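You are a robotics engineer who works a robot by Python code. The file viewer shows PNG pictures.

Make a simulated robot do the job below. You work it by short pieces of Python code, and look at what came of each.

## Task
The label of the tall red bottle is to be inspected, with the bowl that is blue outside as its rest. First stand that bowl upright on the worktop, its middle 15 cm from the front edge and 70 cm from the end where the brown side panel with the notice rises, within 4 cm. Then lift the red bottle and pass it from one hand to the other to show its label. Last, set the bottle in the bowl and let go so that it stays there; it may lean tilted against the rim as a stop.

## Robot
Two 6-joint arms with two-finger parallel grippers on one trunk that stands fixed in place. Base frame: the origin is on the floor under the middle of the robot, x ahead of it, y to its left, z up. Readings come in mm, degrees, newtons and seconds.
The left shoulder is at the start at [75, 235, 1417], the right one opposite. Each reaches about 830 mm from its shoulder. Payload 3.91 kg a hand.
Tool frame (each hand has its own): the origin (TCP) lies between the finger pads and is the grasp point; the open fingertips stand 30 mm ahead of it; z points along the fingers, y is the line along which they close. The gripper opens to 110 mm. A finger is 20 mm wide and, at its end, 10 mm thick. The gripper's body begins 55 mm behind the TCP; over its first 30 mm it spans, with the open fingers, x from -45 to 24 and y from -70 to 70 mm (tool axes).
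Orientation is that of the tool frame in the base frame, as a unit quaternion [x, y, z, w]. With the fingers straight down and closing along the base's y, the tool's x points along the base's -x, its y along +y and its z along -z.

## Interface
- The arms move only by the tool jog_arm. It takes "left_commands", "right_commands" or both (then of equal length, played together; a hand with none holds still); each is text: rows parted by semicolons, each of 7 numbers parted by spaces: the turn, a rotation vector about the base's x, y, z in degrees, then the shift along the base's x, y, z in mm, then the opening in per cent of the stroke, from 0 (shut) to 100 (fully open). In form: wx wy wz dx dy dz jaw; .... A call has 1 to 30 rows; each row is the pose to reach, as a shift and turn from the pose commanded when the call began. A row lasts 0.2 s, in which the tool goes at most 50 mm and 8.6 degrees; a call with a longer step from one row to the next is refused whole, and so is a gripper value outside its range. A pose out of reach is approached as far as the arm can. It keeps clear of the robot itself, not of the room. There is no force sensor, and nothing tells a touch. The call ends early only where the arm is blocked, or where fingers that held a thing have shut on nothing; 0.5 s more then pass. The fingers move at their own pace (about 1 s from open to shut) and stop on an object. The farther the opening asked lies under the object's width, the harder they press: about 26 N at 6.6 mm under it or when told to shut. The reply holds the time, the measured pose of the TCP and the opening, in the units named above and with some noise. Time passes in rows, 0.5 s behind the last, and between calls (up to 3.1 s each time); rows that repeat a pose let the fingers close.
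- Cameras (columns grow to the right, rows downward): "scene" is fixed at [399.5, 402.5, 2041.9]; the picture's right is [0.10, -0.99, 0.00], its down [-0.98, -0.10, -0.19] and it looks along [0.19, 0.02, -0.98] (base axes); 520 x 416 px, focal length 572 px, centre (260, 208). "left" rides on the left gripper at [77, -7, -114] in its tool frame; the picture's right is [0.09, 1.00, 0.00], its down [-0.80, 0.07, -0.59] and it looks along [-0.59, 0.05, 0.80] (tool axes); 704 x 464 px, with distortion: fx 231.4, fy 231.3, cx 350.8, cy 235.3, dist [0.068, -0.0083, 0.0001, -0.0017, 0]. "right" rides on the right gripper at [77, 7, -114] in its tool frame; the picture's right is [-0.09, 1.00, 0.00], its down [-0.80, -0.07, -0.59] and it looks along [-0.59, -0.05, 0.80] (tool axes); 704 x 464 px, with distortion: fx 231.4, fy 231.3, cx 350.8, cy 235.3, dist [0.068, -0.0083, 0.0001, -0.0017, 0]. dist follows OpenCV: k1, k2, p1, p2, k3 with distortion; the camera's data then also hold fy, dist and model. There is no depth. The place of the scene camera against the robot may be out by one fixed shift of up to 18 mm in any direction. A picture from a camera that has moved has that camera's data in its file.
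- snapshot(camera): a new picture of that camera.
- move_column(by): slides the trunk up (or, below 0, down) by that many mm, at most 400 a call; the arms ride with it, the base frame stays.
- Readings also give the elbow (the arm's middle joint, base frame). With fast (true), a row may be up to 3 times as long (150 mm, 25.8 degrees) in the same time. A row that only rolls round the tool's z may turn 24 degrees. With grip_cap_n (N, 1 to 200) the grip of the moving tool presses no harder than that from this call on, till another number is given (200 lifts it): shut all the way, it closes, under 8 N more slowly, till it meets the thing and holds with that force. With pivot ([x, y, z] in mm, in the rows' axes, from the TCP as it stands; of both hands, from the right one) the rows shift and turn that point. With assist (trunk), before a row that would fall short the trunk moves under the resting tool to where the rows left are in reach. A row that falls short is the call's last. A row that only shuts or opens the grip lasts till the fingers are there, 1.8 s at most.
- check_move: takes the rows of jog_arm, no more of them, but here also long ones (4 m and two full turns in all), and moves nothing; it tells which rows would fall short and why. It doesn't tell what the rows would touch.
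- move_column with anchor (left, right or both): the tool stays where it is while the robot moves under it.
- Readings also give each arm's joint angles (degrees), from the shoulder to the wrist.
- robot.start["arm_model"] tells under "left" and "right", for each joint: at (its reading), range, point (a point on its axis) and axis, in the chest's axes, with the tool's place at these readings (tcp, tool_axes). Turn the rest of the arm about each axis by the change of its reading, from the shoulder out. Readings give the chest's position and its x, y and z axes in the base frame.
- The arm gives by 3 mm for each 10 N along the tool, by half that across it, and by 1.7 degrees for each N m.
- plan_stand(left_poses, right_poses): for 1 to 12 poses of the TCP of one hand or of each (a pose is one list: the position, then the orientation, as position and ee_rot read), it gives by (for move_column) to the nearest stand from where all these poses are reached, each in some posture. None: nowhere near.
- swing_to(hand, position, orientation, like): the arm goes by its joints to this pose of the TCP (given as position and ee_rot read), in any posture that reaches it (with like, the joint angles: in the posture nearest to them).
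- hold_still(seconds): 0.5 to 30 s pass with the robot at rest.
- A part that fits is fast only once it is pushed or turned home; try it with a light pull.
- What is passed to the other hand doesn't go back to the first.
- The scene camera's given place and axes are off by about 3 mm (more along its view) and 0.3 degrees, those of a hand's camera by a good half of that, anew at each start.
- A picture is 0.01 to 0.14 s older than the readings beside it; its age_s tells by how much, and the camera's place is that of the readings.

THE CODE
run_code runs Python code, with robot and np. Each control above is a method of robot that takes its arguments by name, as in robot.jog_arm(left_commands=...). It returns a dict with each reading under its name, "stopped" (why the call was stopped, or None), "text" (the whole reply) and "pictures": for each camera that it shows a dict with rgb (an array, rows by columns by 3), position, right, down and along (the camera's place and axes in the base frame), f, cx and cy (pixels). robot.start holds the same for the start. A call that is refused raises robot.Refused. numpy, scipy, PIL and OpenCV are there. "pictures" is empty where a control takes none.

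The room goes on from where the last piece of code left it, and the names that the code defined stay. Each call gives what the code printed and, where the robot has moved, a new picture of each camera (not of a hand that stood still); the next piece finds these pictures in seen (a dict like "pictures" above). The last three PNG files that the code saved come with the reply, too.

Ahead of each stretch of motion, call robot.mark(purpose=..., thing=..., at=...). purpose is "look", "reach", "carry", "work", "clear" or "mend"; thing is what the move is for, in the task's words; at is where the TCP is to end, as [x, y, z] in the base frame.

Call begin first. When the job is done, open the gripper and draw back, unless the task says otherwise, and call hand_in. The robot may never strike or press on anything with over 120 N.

Request:
begin()

```text
The code runs in /workdir/runs/start0.
t: 0.0
left_position: [317.9, 422.6, 1192.1]
left_ee_rot: [0.0, 1.0, -0.001, -0.001]
left_opening: 110.0
left_joint angles: [-17.1, 102.8, 0.0, 131.7, 88.5, -68.8, 39.6]
left_elbow: [91.6, 577.7, 1488.4]
right_position: [640.1, -234.8, 1116.4]
right_ee_rot: [-0.001, 1.0, -0.001, -0.001]
right_opening: 110.1
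right_joint angles: [48.2, 11.2, 0.0, 67.6, 13.4, -114.5, 8.0]
right_elbow: [367.1, -269.1, 1201.9]
trunk travel left (down, up): [-911.0, 29.0]
chest position: [4.4, 3.0, 1416.2]
chest axes: [[1.0, 0.0, -0.0037], [0.0, 1.0, -0.0014], [0.0037, 0.0014, 1.0]]
at 0 s; pictures: scene, right, left
```

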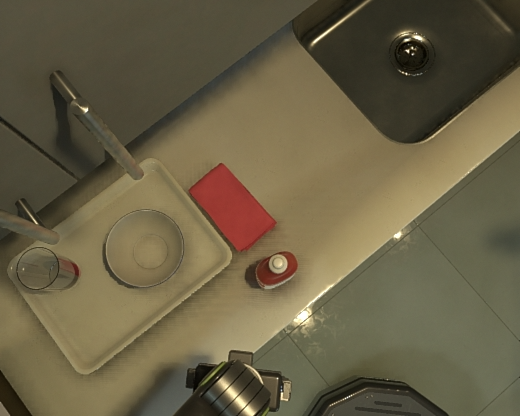

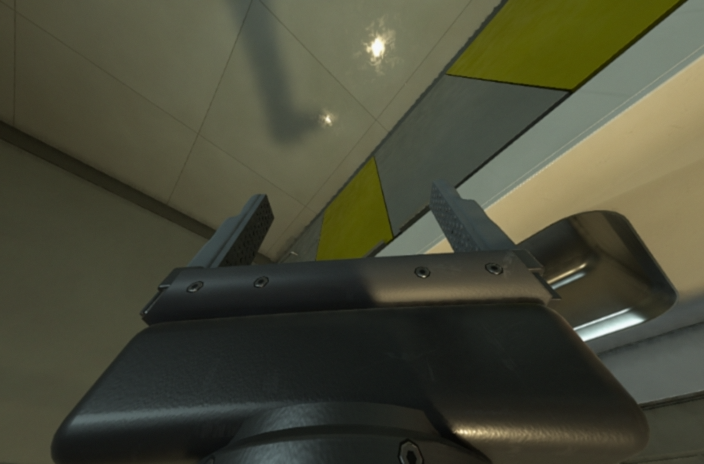

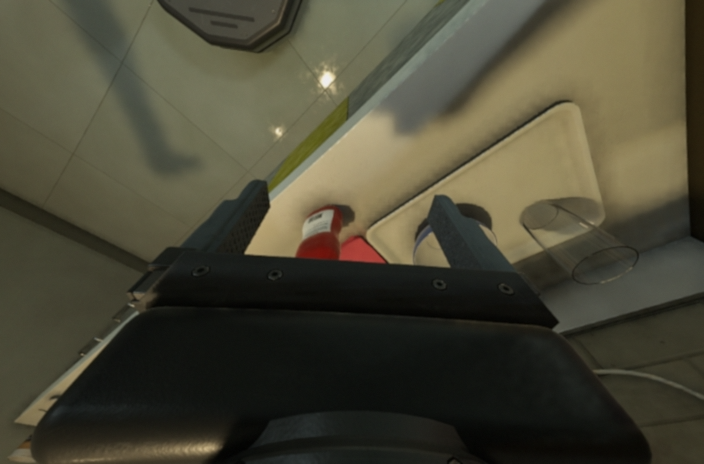

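```python
import pprint
from PIL import Image
s=robot.start
for k,v in s.items():
    if k!='pictures': print(k, v)
for c,p in s['pictures'].items():
    print(c,{k:v for k,v in p.items() if k!='rgb'})
    Image.fromarray(p['rgb']).resize((p['rgb'].shape[1]*3,p['rgb'].shape[0]*3),Image.LANCZOS).save(f'{c}0.png')
```

```text
stopped None
text t: 0.0
left_position: [317.9, 422.6, 1192.1]
left_ee_rot: [0.0, 1.0, -0.001, -0.001]
left_opening: 110.0
left_joint angles: [-17.1, 102.8, 0.0, 131.7, 88.5, -68.8, 39.6]
left_elbow: [91.6, 577.7, 1488.4]
right_position: [640.1, -234.8, 1116.4]
right_ee_rot: [-0.001, 1.0, -0.001, -0.001]
right_opening: 110.1
right_joint angles: [48.2, 11.2, 0.0, 67.6, 13.4, -114.5, 8.0]
right_elbow: [367.1, -269.1, 1201.9]
trunk travel left (down, up): [-911.0, 29.0]
chest position: [4.4, 3.0, 1416.2]
chest axes: [[1.0, 0.0, -0.0037], [0.0, 1.0, -0.0014], [0.0037, 0.0014, 1.0]]
t 0.0
left_position [317.9, 422.6, 1192.1]
left_ee_rot [0.0, 1.0, -0.001, -0.001]
left_opening 110.0
left_joint angles [-17.1, 102.8, 0.0, 131.7, 88.5, -68.8, 39.6]
left_elbow [91.6, 577.7, 1488.4]
right_position [640.1, -234.8, 1116.4]
right_ee_rot [-0.001, 1.0, -0.001, -0.001]
right_opening 110.1
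right_joint angles [48.2, 11.2, 0.0, 67.6, 13.4, -114.5, 8.0]
right_elbow [367.1, -269.1, 1201.9]
trunk travel left (down, up) [-911.0, 29.0]
chest position [4.4, 3.0, 1416.2]
chest axes [[1.0, 0.0, -0.0037], [0.0, 1.0, -0.0014], [0.0037, 0.0014, 1.0]]
arm_model {'left': {'at': [-17.08, 102.77, 0.0, 131.71, 88.46, -68.81, 39.57], 'range': [[-66.0, 170.0], [-23.0, 147.0], [0.0, 0.0], [2.0, 144.0], [-164.0, 164.0], [-115.0, 115.0], [-172.0, 172.0]], 'point': [[74.7, 163.0, 0.7], [69.6, 232.8, 1.5], [68.7, 335.1, 25.0], [85.7, 575.4, 74.2], [165.1, 535.8, 40.5], [307.1, 418.6, -30.2], [307.5, 418.7, -85.2]], 'axis': [[0.0009, -0.9686, -0.2488], [0.957, 0.0731, -0.2808], [0.0, 0.0, 0.0], [-0.29, 0.2115, -0.9334], [-0.7202, 0.594, 0.3584], [-0.6377, -0.7702, -0.0051], [-0.0058, -0.0018, 1.0]], 'slides': [False, False, False, False, False, False, False], 'tcp': [308.2, 419.0, -220.2], 'tool_axes': [[-1.0, 0.0009, -0.0058], [0.0009, 1.0, 0.0018], [0.0058, 0.0018, -1.0]]}, 'right': {'at': [48.18, 11.18, 0.0, 67.6, 13.43, -114.47, 8.04], 'range': [[-66.0, 170.0], [-23.0, 147.0], [0.0, 0.0], [2.0, 144.0], [-164.0, 164.0], [-115.0, 115.0], [-172.0, 172.0]], 'point': [[74.7, -167.0, 0.2], [87.6, -235.6, 5.8], [166.0, -247.2, -63.1], [362.2, -270.7, -209.3], [454.3, -262.3, -188.0], [631.5, -237.2, -105.1], [631.8, -237.1, -160.1]], 'axis': [[-0.0009, -0.9693, 0.246], [-0.664, -0.1833, -0.7249], [0.0, 0.0, 0.0], [0.0401, -0.9768, 0.2104], [0.8984, 0.1274, 0.4202], [0.1406, -0.9901, -0.0005], [0.0064, 0.0014, -1.0]], 'slides': [False, False, False, False, False, False, False], 'tcp': [632.7, -236.9, -295.1], 'tool_axes': [[-1.0, -0.0006, -0.0064], [-0.0006, 1.0, 0.0014], [0.0064, 0.0014, -1.0]]}}
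scene {'position': array([ 399.5,  402.5, 2041.9]), 'right': array([ 0.1001, -0.995 ,  0.    ]), 'down': array([-0.9767, -0.0983, -0.1907]), 'along': array([ 0.1897,  0.0191, -0.9817]), 'f': 571.5, 'cx': 260.0, 'cy': 208.0, 'age_s': 0.069}
right {'position': array([ 564.6, -226.7, 1230.7]), 'right': array([ 0.0878,  0.9962, -0.0012]), 'down': array([ 0.8019, -0.0699,  0.5933]), 'along': array([ 0.5909, -0.053 , -0.805 ]), 'f': 231.4, 'cx': 350.8, 'cy': 235.3, 'fy': 231.3, 'dist': array([ 0.068 , -0.0083,  0.0001, -0.0017,  0.    ]), 'model': 'radial', 'age_s': 0.066}
left {'position': array([ 240.9,  416. , 1306.4]), 'right': array([-0.0874,  0.9962,  0.    ]), 'down': array([0.8025, 0.0705, 0.5925]), 'along': array([ 0.5902,  0.0518, -0.8056]), 'f': 231.4, 'cx': 350.8, 'cy': 235.3, 'fy': 231.3, 'dist': array([ 0.068 , -0.0083,  0.0001, -0.0017,  0.    ]), 'model': 'radial', 'age_s': 0.095}
at 0 s; pictures: scene0.png
```

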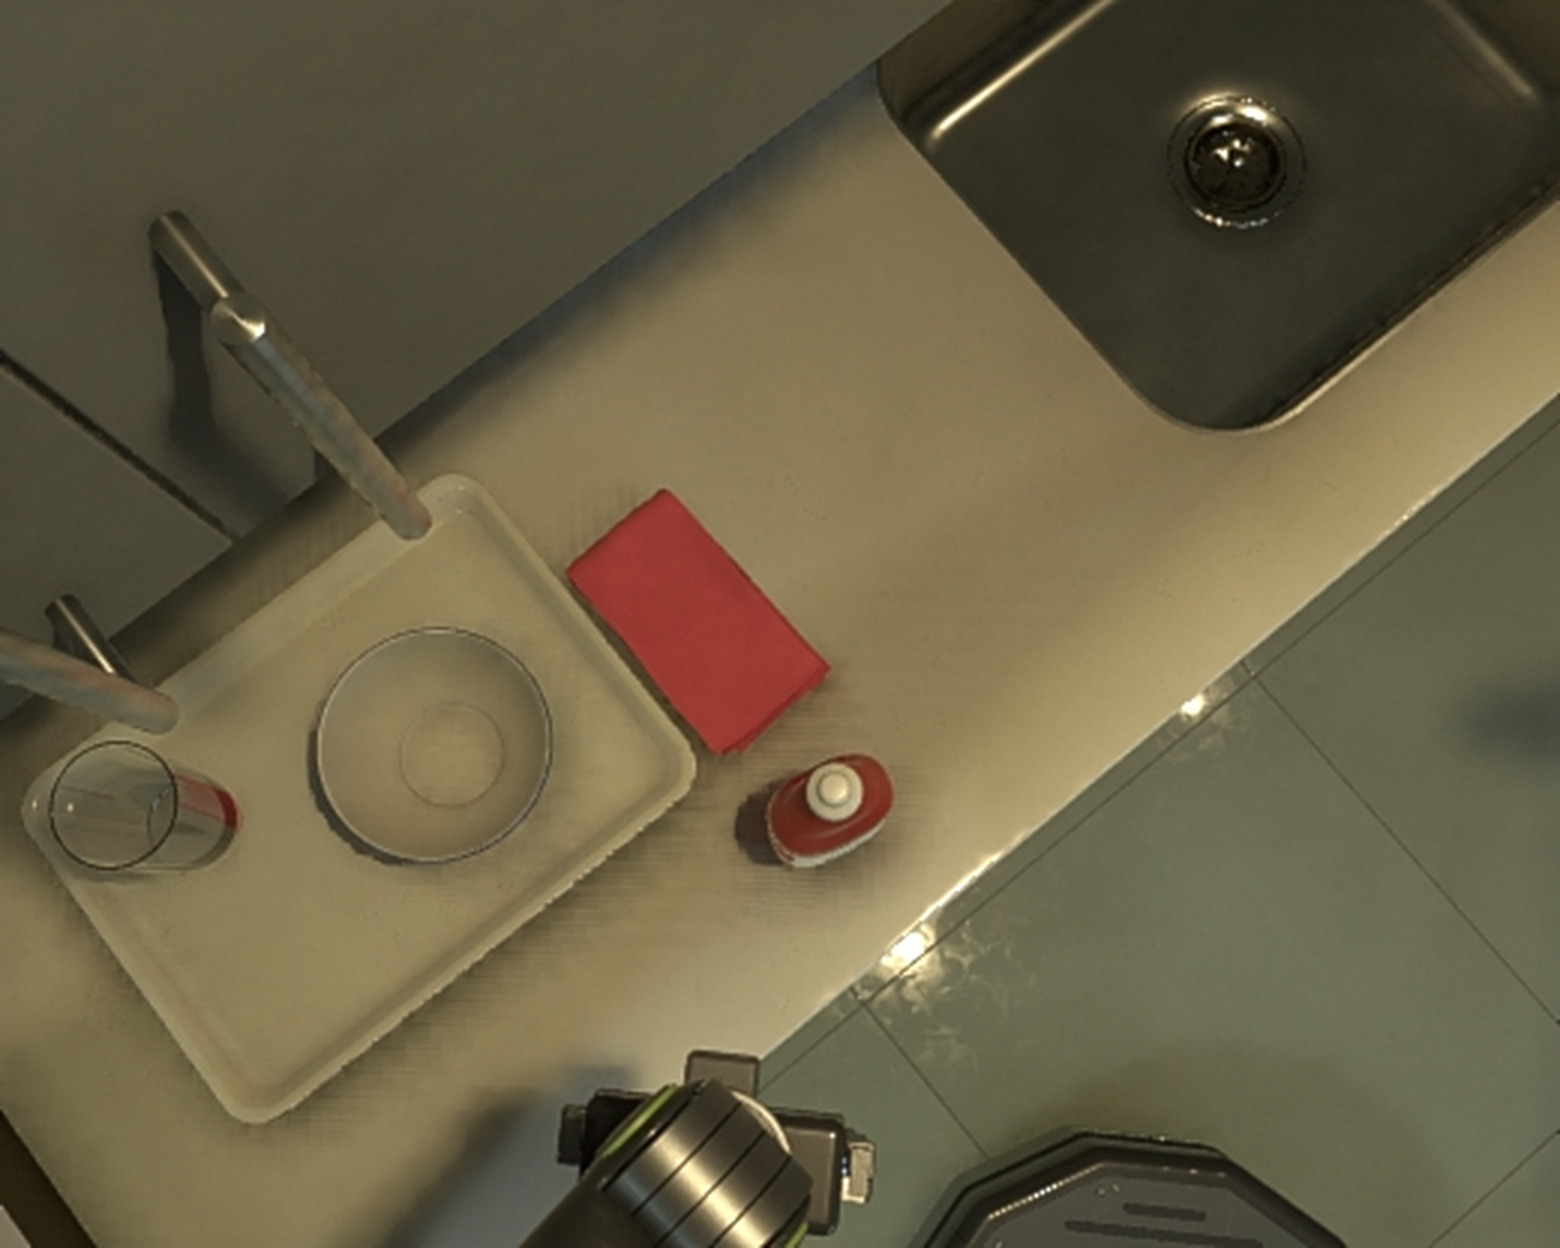

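View /workdir/runs/start0/left0.png

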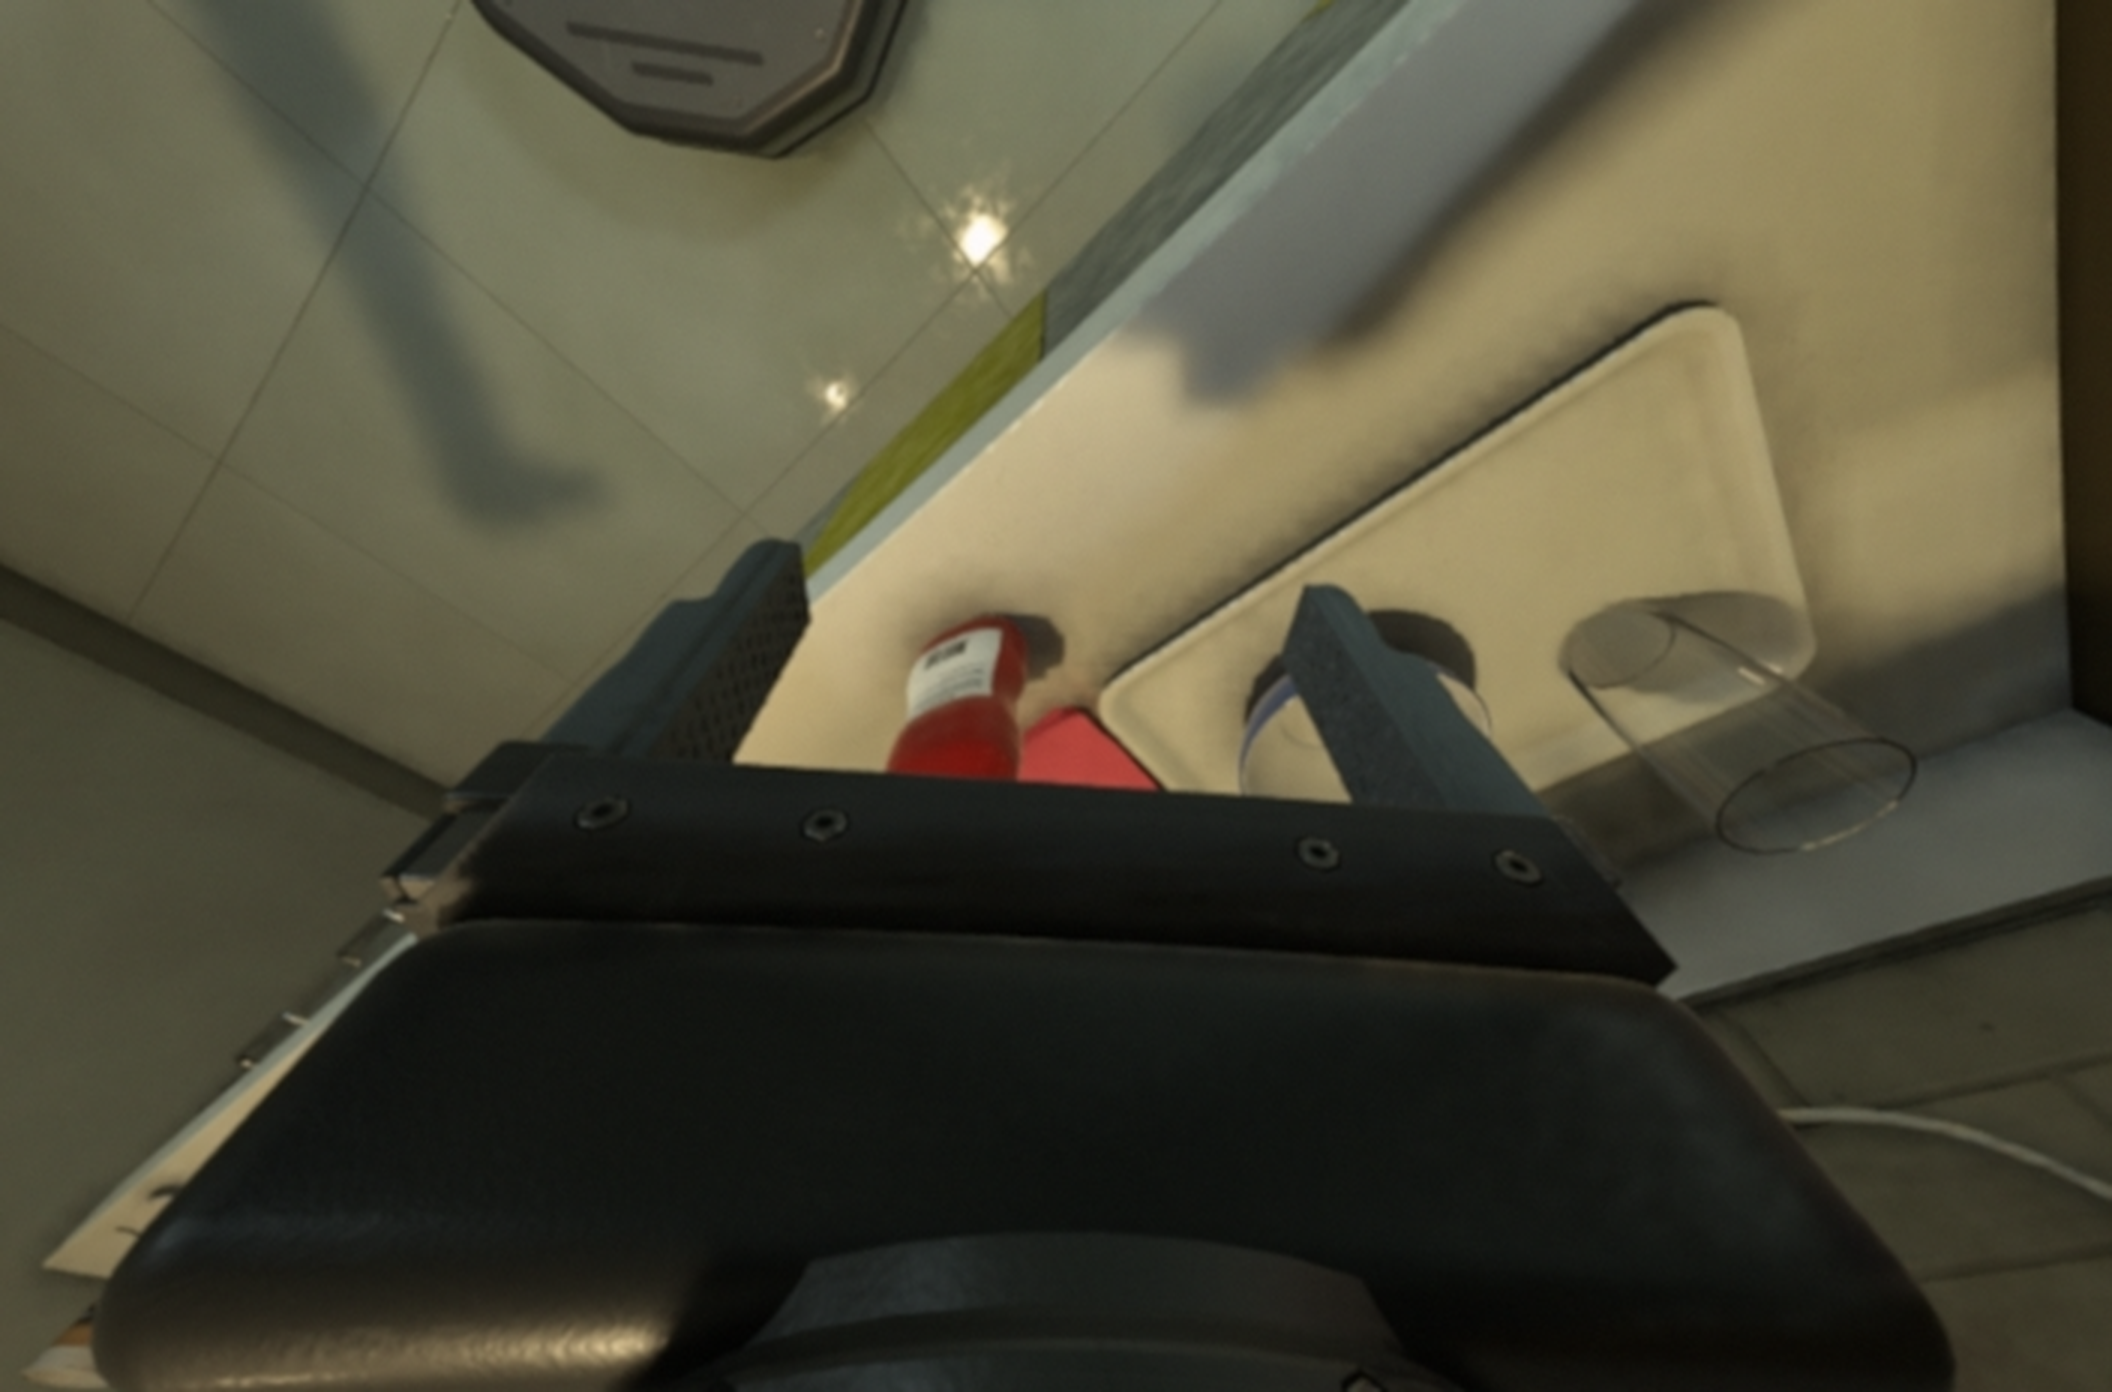

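View /workdir/runs/start0/right0.png

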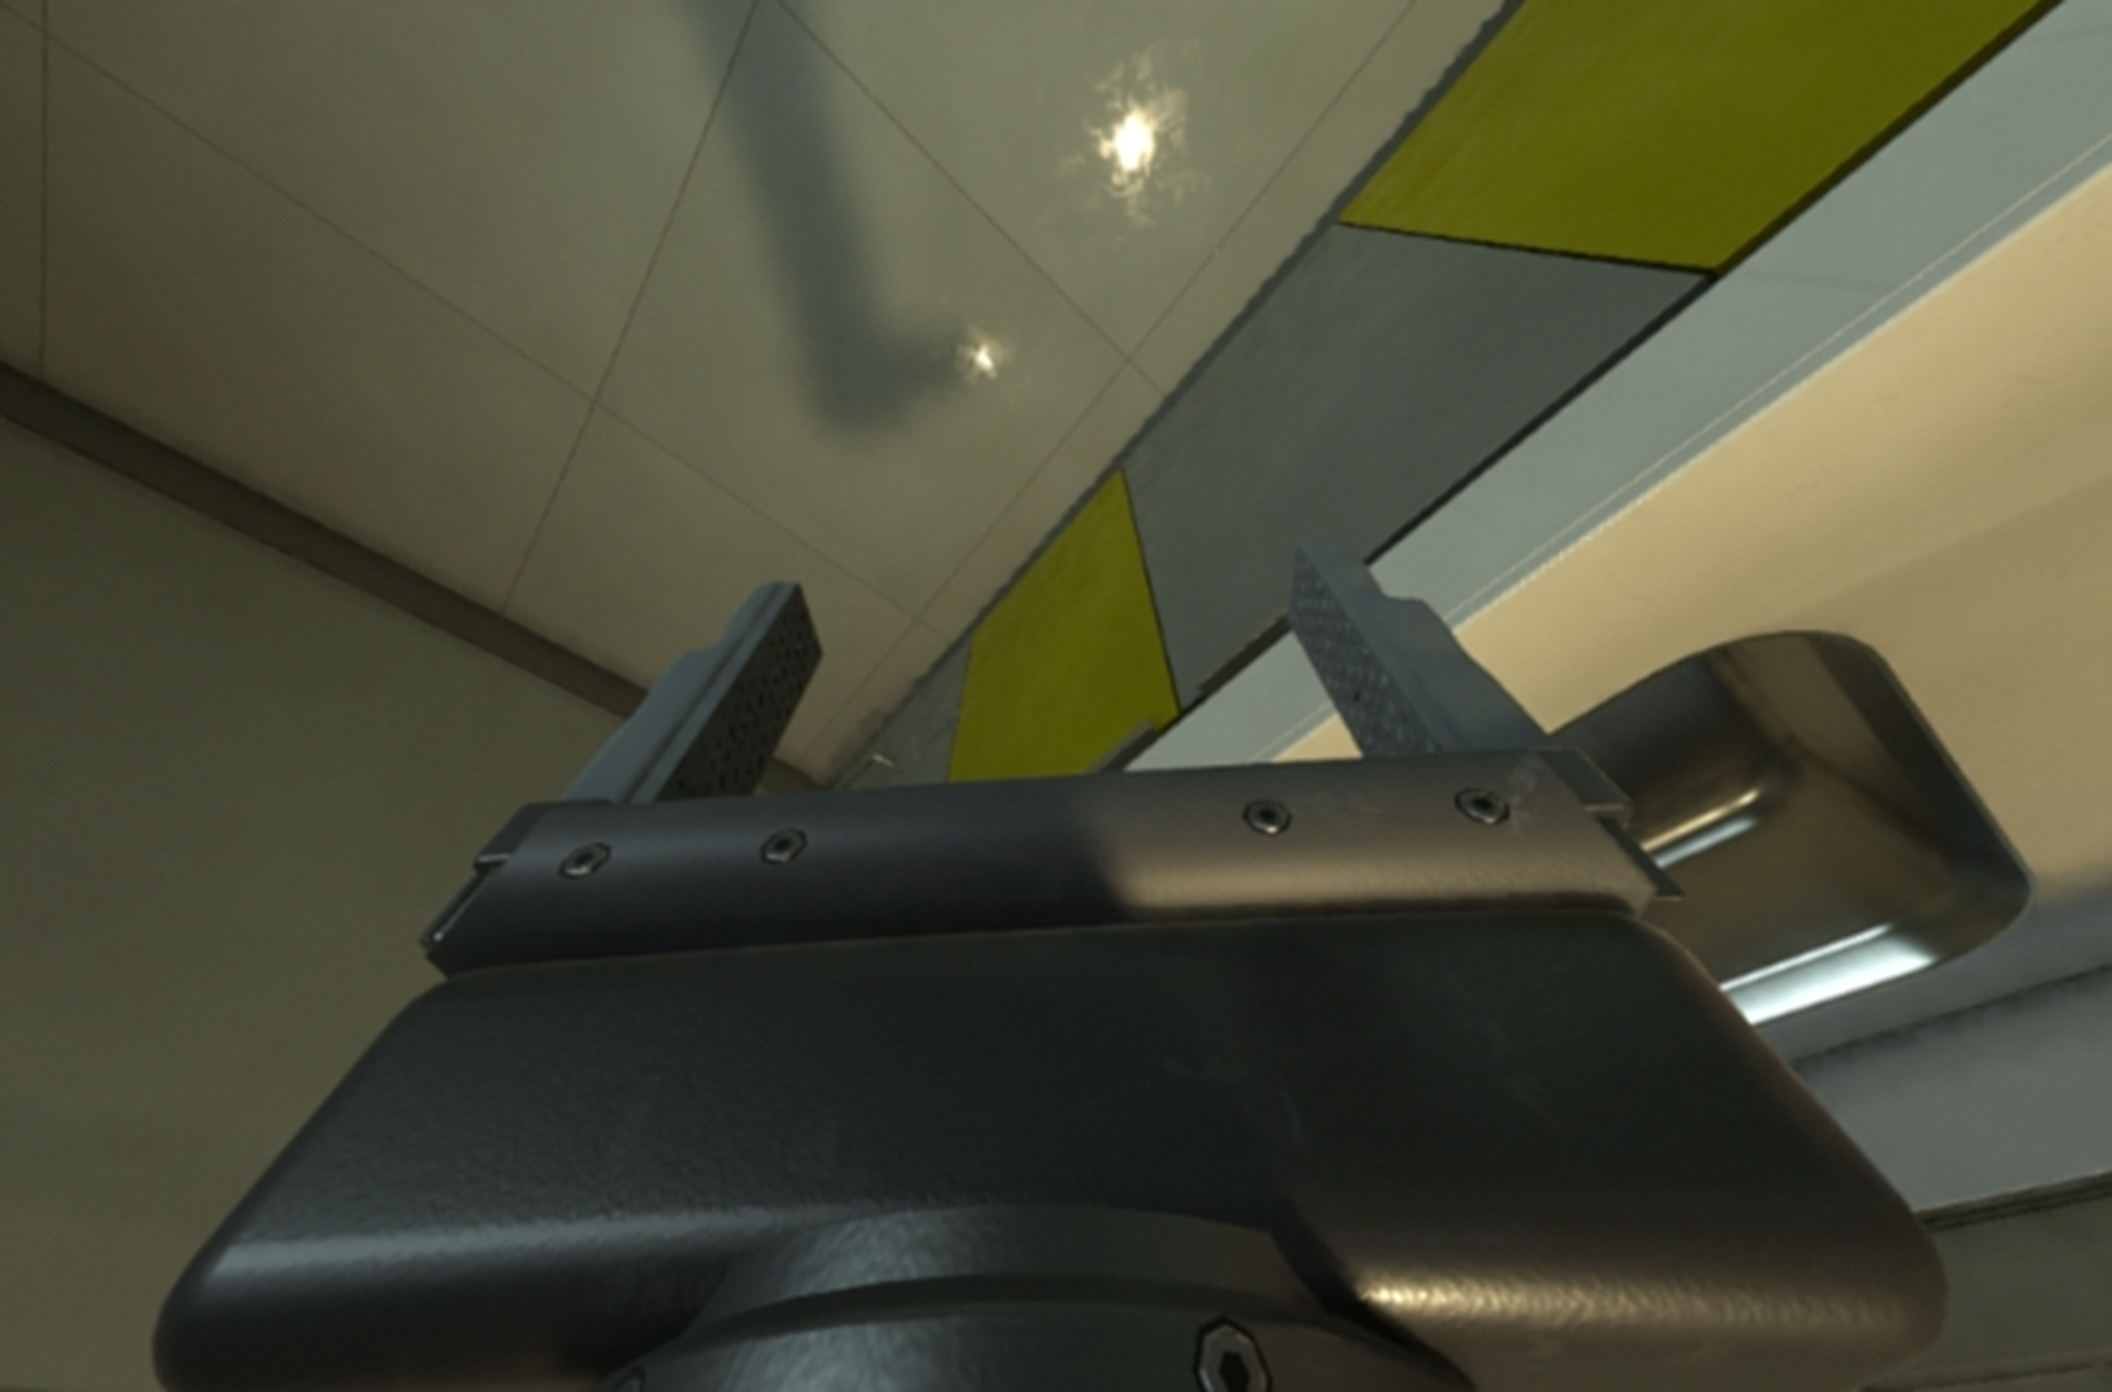

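```python
import cv2
from scipy.spatial.transform import Rotation as R
from scipy.optimize import least_squares
np.set_printoptions(precision=1,suppress=True,linewidth=160)
def ray(p,u,v):
    if 'dist' in p:
        K=np.array([[p['f'],0,p['cx']],[0,p['fy'],p['cy']],[0,0,1]])
        x,y=cv2.undistortPointsIter(np.array([[[u,v]]],float),K,np.array(p['dist']),None,None,(3,100,1e-9))[0,0]
    else:
        x=(u-p['cx'])/p['f'];y=(v-p['cy'])/p['f']
    d=p['along']+x*p['right']+y*p['down']
    return np.array(p['position'],float),d/np.linalg.norm(d)
def onz(p,u,v,z):
    o,d=ray(p,u,v);return o+d*(z-o[2])/d[2]
def proj(p,X):
    X=np.atleast_2d(X)-p['position']
    c=np.stack([X@p['right'],X@p['down'],X@p['along']],1)
    if 'dist' in p:
        K=np.array([[p['f'],0,p['cx']],[0,p['fy'],p['cy']],[0,0,1]])
        return cv2.projectPoints(c,np.zeros(3),np.zeros(3),K,np.array(p['dist']))[0][:,0]
    return np.stack([p['cx']+p['f']*c[:,0]/c[:,2],p['cy']+p['f']*c[:,1]/c[:,2]],1)
def tri(*obs):
    A=np.zeros((3,3));b=np.zeros(3);rs=[ray(*o) for o in obs]
    for o,d in rs:
        M=np.eye(3)-np.outer(d,d);A+=M;b+=M@o
    X=np.linalg.solve(A,b)
    return X,[round(float(np.linalg.norm(np.cross(X-o,d))),1) for o,d in rs]
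def avg(cam,n=6):
    ps=[robot.snapshot(camera=cam)['pictures'][cam] for _ in range(n)]
    p=dict(ps[-1]);p['rgb']=np.mean([q['rgb'].astype(float) for q in ps],0).round().astype(np.uint8)
    for k in ['position','right','down','along']: p[k]=np.mean([q[k] for q in ps],0)
    return p
def crop(p,x0,y0,x1,y1,name,sc=6,gain=1.0,pts=None,step=10):
    im=np.clip(p['rgb'][y0:y1,x0:x1].astype(float)*gain,0,255).astype(np.uint8)
    im=cv2.resize(im,None,fx=sc,fy=sc,interpolation=cv2.INTER_CUBIC)
    for x in range((x0//step+1)*step,x1,step):
        X=int((x-x0+.5)*sc);cv2.line(im,(X,0),(X,8),(0,255,255),1);cv2.putText(im,str(x),(X-12,20),0,0.38,(0,255,255),1)
    for y in range((y0//step+1)*step,y1,step):
        Y=int((y-y0+.5)*sc);cv2.line(im,(0,Y),(8,Y),(0,255,255),1);cv2.putText(im,str(y),(10,Y+4),0,0.38,(0,255,255),1)
    if pts is not None:
        for u,v in proj(p,np.array(pts,float)):
            if abs(u)<5000 and abs(v)<5000: cv2.circle(im,(int((u-x0+.5)*sc),int((v-y0+.5)*sc)),1,(0,255,0),-1)
    Image.fromarray(im).save(name)
S0=avg('scene');L0=avg('left');R0=avg('right')
crop(S0,0,140,320,416,'a.png',4,1.4,step=20)
crop(L0,280,80,704,320,'b.png',3,1.3,step=20)
```

```text
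at 0 s; pictures: a.png, b.png
```

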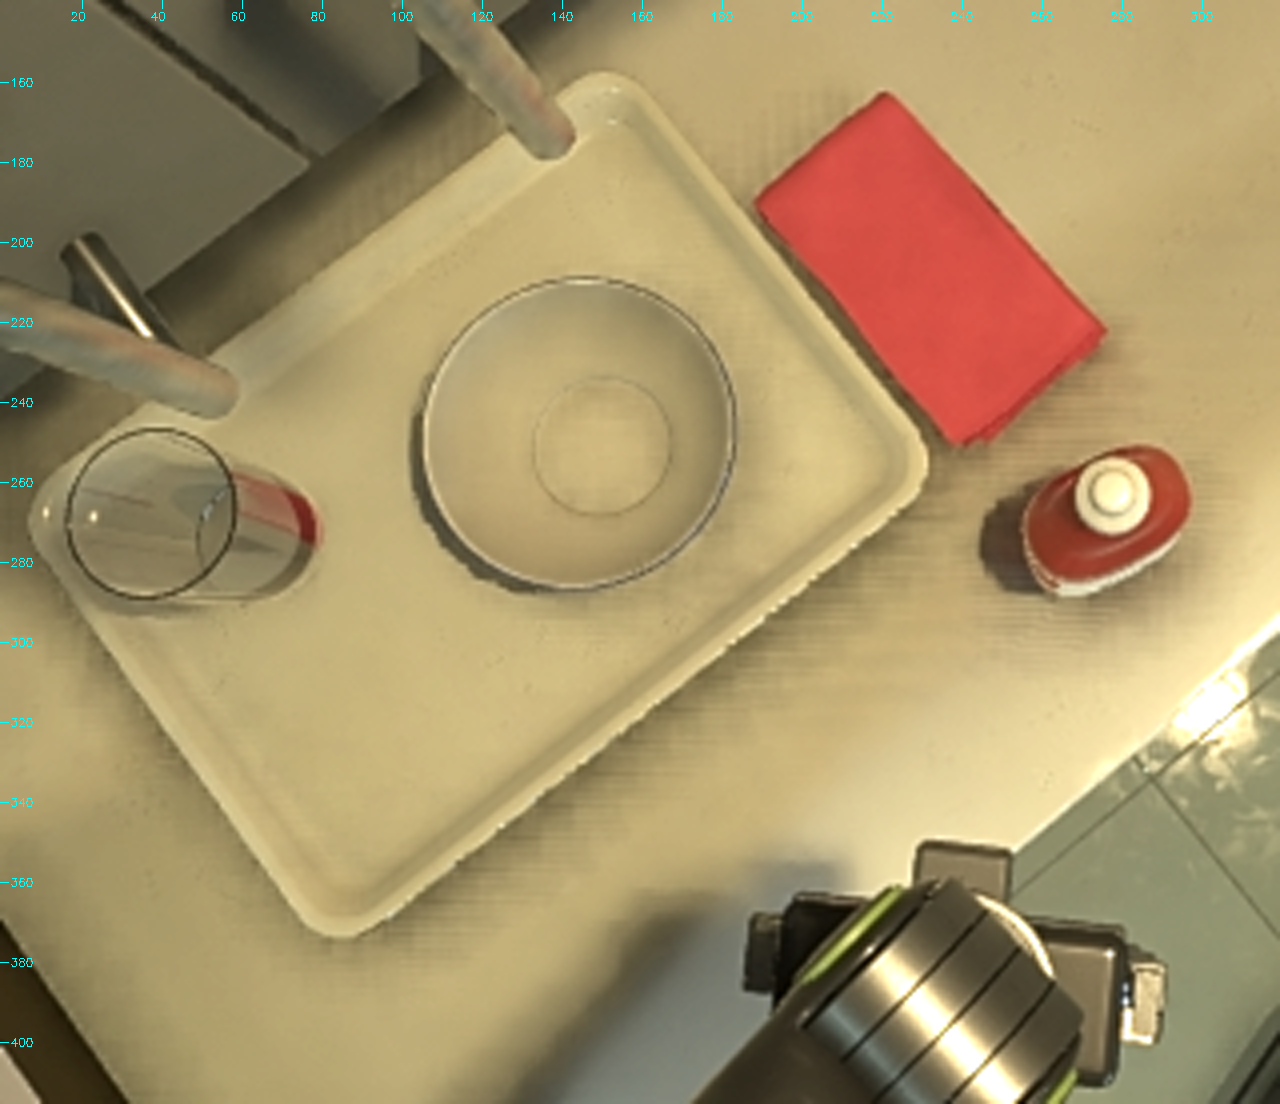

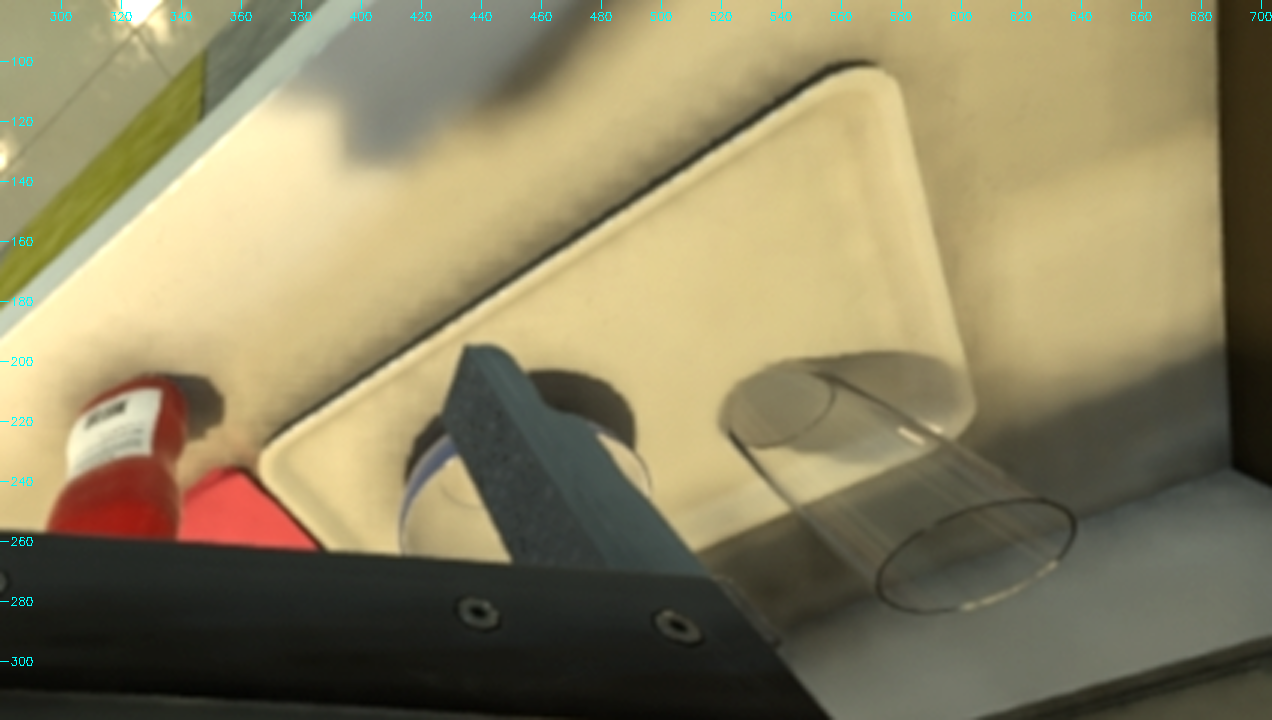

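```python
print('tray c1',tri((S0,84,373.3),(L0,574,103.5)))
print('tray c2',tri((S0,231.3,255.5),(L0,366,233)))
print('cloth',tri((S0,239,250),(L0,359.5,236.5)))
print('glass rim',tri((S0,37.3,267.8),(L0,605,264.5)))
print('glass bot',tri((S0,64,275),(L0,540,214.5)))
print('floor cross',tri((S0,288,334),(L0,324.8,90)), onz(S0,288,334,0), onz(L0,324.8,90,0))
print('floor cross2',tri((S0,417.5,225),(L0,249,171),(R0,376,119)), onz(S0,417.5,225,0), onz(L0,249,171,0),onz(R0,376,119,0))
for z in [850,880,900,920,950]:
    print(z)
    print(' S edge',[onz(S0,u/3-.33,v/3-.33,z)[:2] for u,v in [(765,1056),(1000,860),(1250,655),(1558,395)]])
    print(' L edge',[onz(L0,u/3-.33,v/3-.33,z)[:2] for u,v in [(1450,30),(1100,352),(815,603)]])
    print(' R edge',[onz(R0,u/3-.33,v/3-.33,z)[:2] for u,v in [(2110,167),(1800,380),(1460,632)]])
    print(' panel S',[onz(S0,u,v,z)[:2] for u,v in [(0,370),(32,415)]],'L',[onz(L0,u,v,z)[:2] for u,v in [(685,0),(685,80),(687,160),(690.3,235)]])
```

```text
tray c1 (array([267.5, 719.5, 935.8]), [0.2, 0.2])
tray c2 (array([515.9, 471.3, 919.3]), [0.3, 0.3])
cloth (array([528.6, 458.4, 915.9]), [1.2, 1.2])
glass rim (array([ 447.2,  794.7, 1051.7]), [0.3, 0.3])
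glass bot (array([445.3, 792.8, 918.5]), [0.0, 0.0])
floor cross (array([359.3, 303.4,  17.9]), [2.5, 2.5]) [358.2 300.1   0. ] [361.7 304.3   0. ]
floor cross2 (array([ 792.8, -127.2,   -4.4]), [5.9, 5.3, 0.8]) [ 788.8 -131.1   -0. ] [ 793.1 -120.5    0. ] [ 792.7 -127.3    0. ]
850
 S edge [array([333.8, 406.7]), array([480.6, 258.8]), array([641.5,  94.2]), array([ 855.9, -119.4])]
 L edge [array([175.8, 593.2]), array([315.6, 450.1]), array([496.8, 264.3])]
 R edge [array([611.1, 198.5]), array([680.6, 124. ]), array([808.5,   4.3])]
 panel S [array([246.8, 913.3]), array([168.1, 834. ])] L [array([154. , 850.7]), array([235.4, 931.6]), array([ 350. , 1046.9]), array([ 507.7, 1204.7])]
880
 S edge [array([335.4, 406.6]), array([478.6, 262.5]), array([635.4, 101.9]), array([ 844.4, -106.3])]
 L edge [array([180. , 581.6]), array([310.7, 447.9]), array([480. , 274.2])]
 R edge [array([607.4, 165. ]), array([671.4,  96.4]), array([789.3, -13.9])]
 panel S [array([250.6, 900.5]), array([173.9, 823.2])] L [array([159.7, 822.1]), array([235.8, 897.7]), array([ 342.8, 1005.4]), array([ 490.2, 1152.9])]
900
 S edge [array([336.5, 406.6]), array([477.2, 264.9]), array([631.3, 107.1]), array([836.7, -97.5])]
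 L edge [array([182.9, 573.8]), array([307.4, 446.4]), array([468.8, 280.9])]
 R edge [array([605. , 142.7]), array([665.3,  77.9]), array([776.5, -26.1])]
 panel S [array([253.2, 891.9]), array([177.8, 815.9])] L [array([163.5, 803. ]), array([236. , 875.1]), array([338. , 977.8]), array([ 478.5, 1118.3])]
920
 S edge [array([337.6, 406.5]), array([475.9, 267.3]), array([627.3, 112.3]), array([829.1, -88.7])]
 L edge [array([185.7, 566.1]), array([304.1, 444.9]), array([457.6, 287.5])]
 R edge [array([602.6, 120.3]), array([659.2,  59.5]), array([763.7, -38.2])]
 panel S [array([255.8, 883.3]), array([181.7, 808.7])] L [array([167.4, 784. ]), array([236.3, 852.5]), array([333.2, 950.1]), array([ 466.8, 1083.8])]
950
 S edge [array([339.3, 406.4]), array([473.8, 270.9]), array([621.2, 120. ]), array([817.6, -75.6])]
 L edge [array([190. , 554.4]), array([299.2, 442.7]), array([440.7, 297.5])]
 R edge [array([598.9,  86.8]), array([650.1,  31.9]), array([744.5, -56.4])]
 panel S [array([259.6, 870.5]), array([187.5, 797.8])] L [array([173.1, 755.4]), array([236.6, 818.6]), array([326.1, 908.6]), array([ 449.2, 1031.9])]
at 0 s; pictures: none, as the robot has not moved
```

```python
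def circ(c,r,n=60):
    a=np.linspace(0,2*np.pi,n,endpoint=False);return np.array(c)+r*np.stack([np.cos(a),np.sin(a),0*a],1)
crop(S0,235,235,315,305,'a.png',12,1.3)
crop(L0,285,195,365,265,'b.png',12,1.3)
crop(S0,90,130,400,330,'c.png',4,1.3,pts=circ([655,305,900],75),step=20)
```

```text
at 0 s; pictures: a.png, b.png, c.png
```

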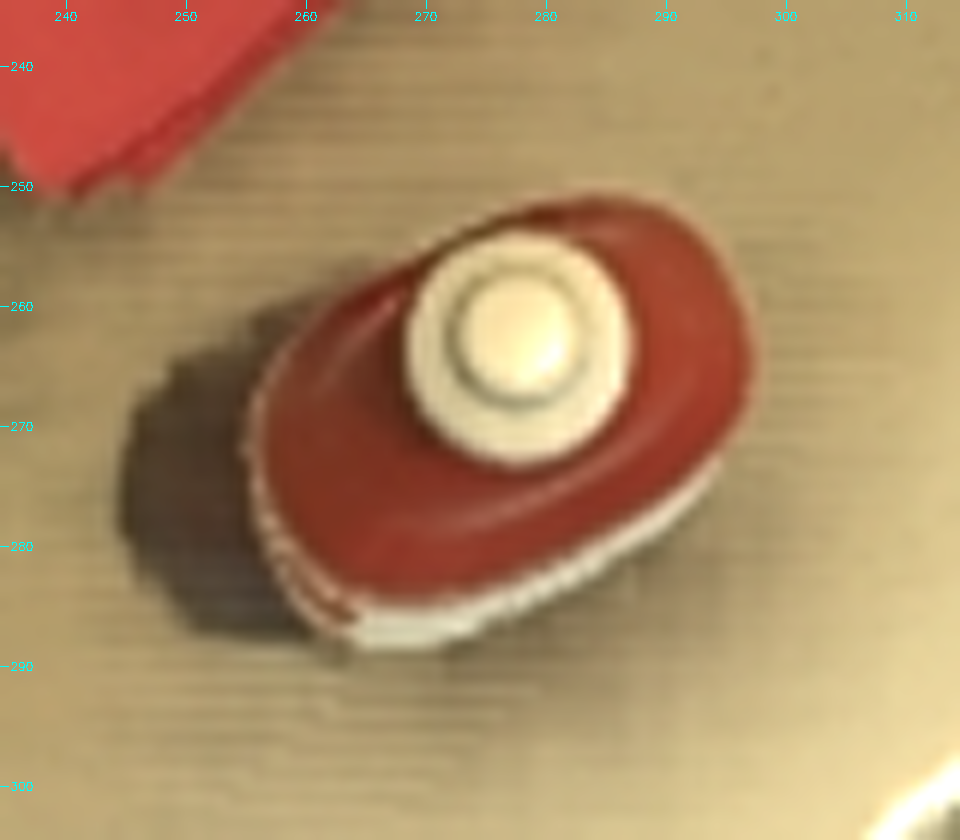

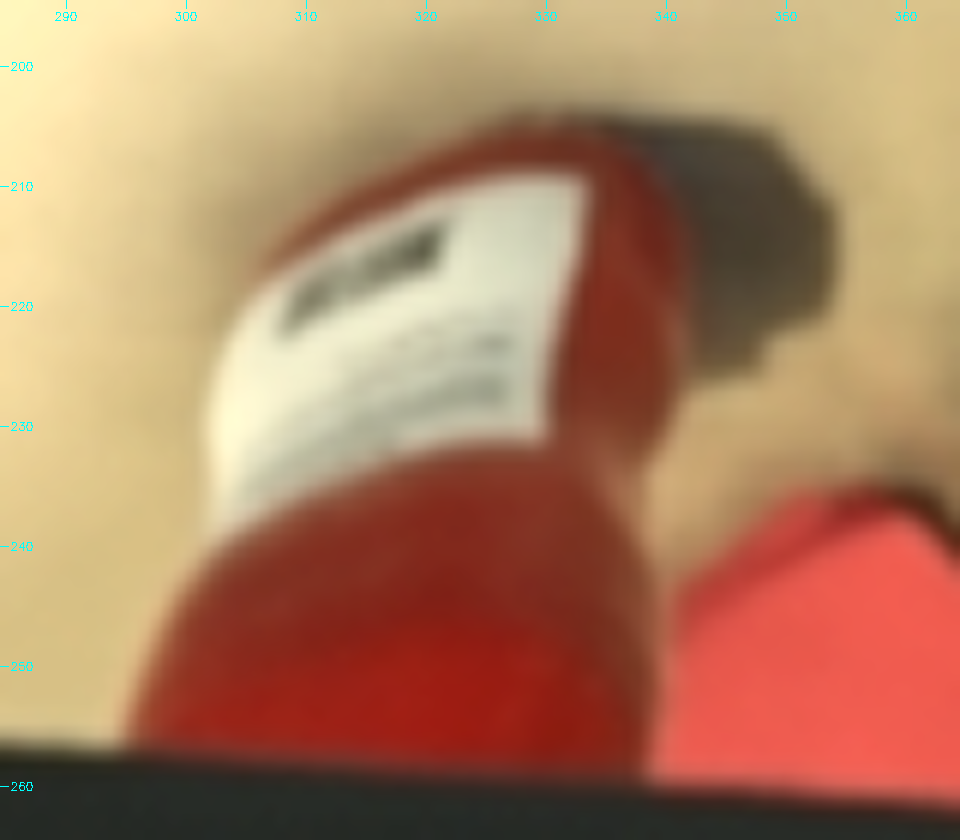

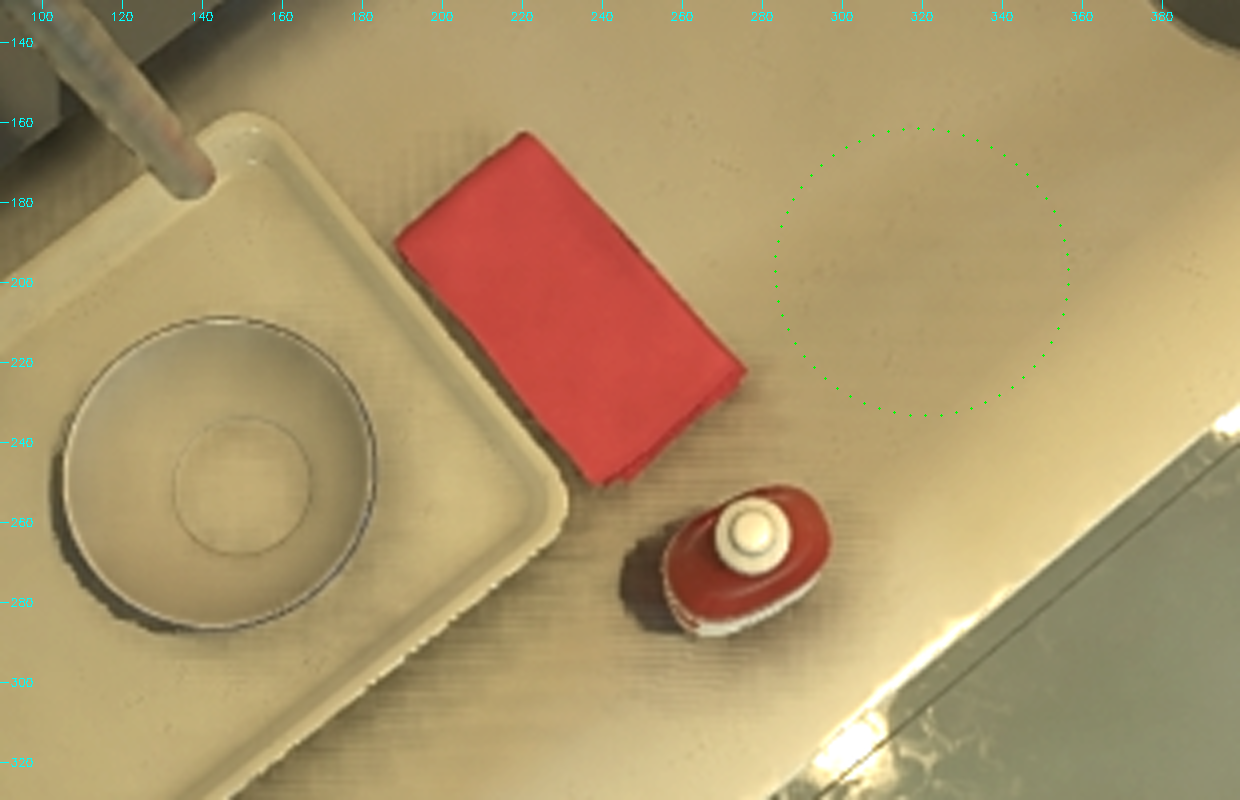

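```python
U=np.array([1,-1,0])/2**.5;V=np.array([1,1,0])/2**.5
def uv(X): return np.array([(X[0]-X[1]+639)/2**.5,(X[0]+X[1]-749)/2**.5,X[2]])
for z in [1300,1350,1400,1450,1500,1550]:
    print(z,'cab',uv(onz(S0,78,180,z)),uv(onz(S0,290,22,z)),'handle',uv(onz(S0,138,174,z)),uv(onz(S0,54,238,z)))
# rim points scene
g=S0['rgb'].astype(float).mean(2)
from scipy.ndimage import map_coordinates
def ringpts(p,c,r0,r1,n=72,mode='dark'):
    g=p['rgb'].astype(float).mean(2);out=[]
    for a in np.linspace(0,2*np.pi,n,endpoint=False):
        rr=np.arange(r0,r1,.1);u=c[0]+rr*np.cos(a);v=c[1]+rr*np.sin(a)
        val=map_coordinates(g,[v,u],order=3)
        i=val.argmin() if mode=='dark' else val.argmax();out.append((u[i],v[i]))
    return np.array(out)
def fitc(P):
    r=least_squares(lambda q:np.linalg.norm(P[:,:2]-q[:2],axis=1)-q[2],[*P[:,:2].mean(0),50],loss='soft_l1',f_scale=.5);return r.x
rp=ringpts(S0,(144.3,247.5),36,42)
bp=ringpts(S0,(150,250.7),14,20)
for z in [950,960,970,980,990]: print(z,fitc(np.array([onz(S0,*q,z) for q in rp])))
for z in [910,915]: print('bottom',z,fitc(np.array([onz(S0,*q,z) for q in bp])))
pts=[]
for z in [960,975,990]:
    c=fitc(np.array([onz(S0,*q,z) for q in rp]));pts+=list(circ([c[0],c[1],z],c[2],120))
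crop(L0,400,190,520,280,'a.png',10,1.3,pts=pts)
crop(S0,95,200,195,295,'b.png',10,1.4)
```

```text
1300 cab [ 376.8  332.3 1300. ] [ 742.9  329.4 1300. ] handle [ 443.8  288.2 1300. ] [ 306.8  288.7 1300. ]
1350 cab [ 381.7  312.4 1350. ] [ 723.2  309.7 1350. ] handle [ 444.2  271.3 1350. ] [ 316.4  271.8 1350. ]
1400 cab [ 386.7  292.6 1400. ] [ 703.4  290.  1400. ] handle [ 444.6  254.4 1400. ] [ 326.   254.9 1400. ]
1450 cab [ 391.6  272.7 1450. ] [ 683.6  270.4 1450. ] handle [ 445.   237.5 1450. ] [ 335.7  237.9 1450. ]
1500 cab [ 396.5  252.8 1500. ] [ 663.9  250.7 1500. ] handle [ 445.4  220.6 1500. ] [ 345.3  221.  1500. ]
1550 cab [ 401.4  233.  1550. ] [ 644.1  231.  1550. ] handle [ 445.8  203.7 1550. ] [ 354.9  204.1 1550. ]
950 [510.9 638.   75.6]
960 [509.8 635.9  74.9]
970 [508.8 633.7  74.2]
980 [507.8 631.6  73.5]
990 [506.8 629.4  72.8]
bottom 910 [509.3 633.1  34.4]
bottom 915 [508.8 632.   34.3]
at 0 s; pictures: a.png, b.png
```

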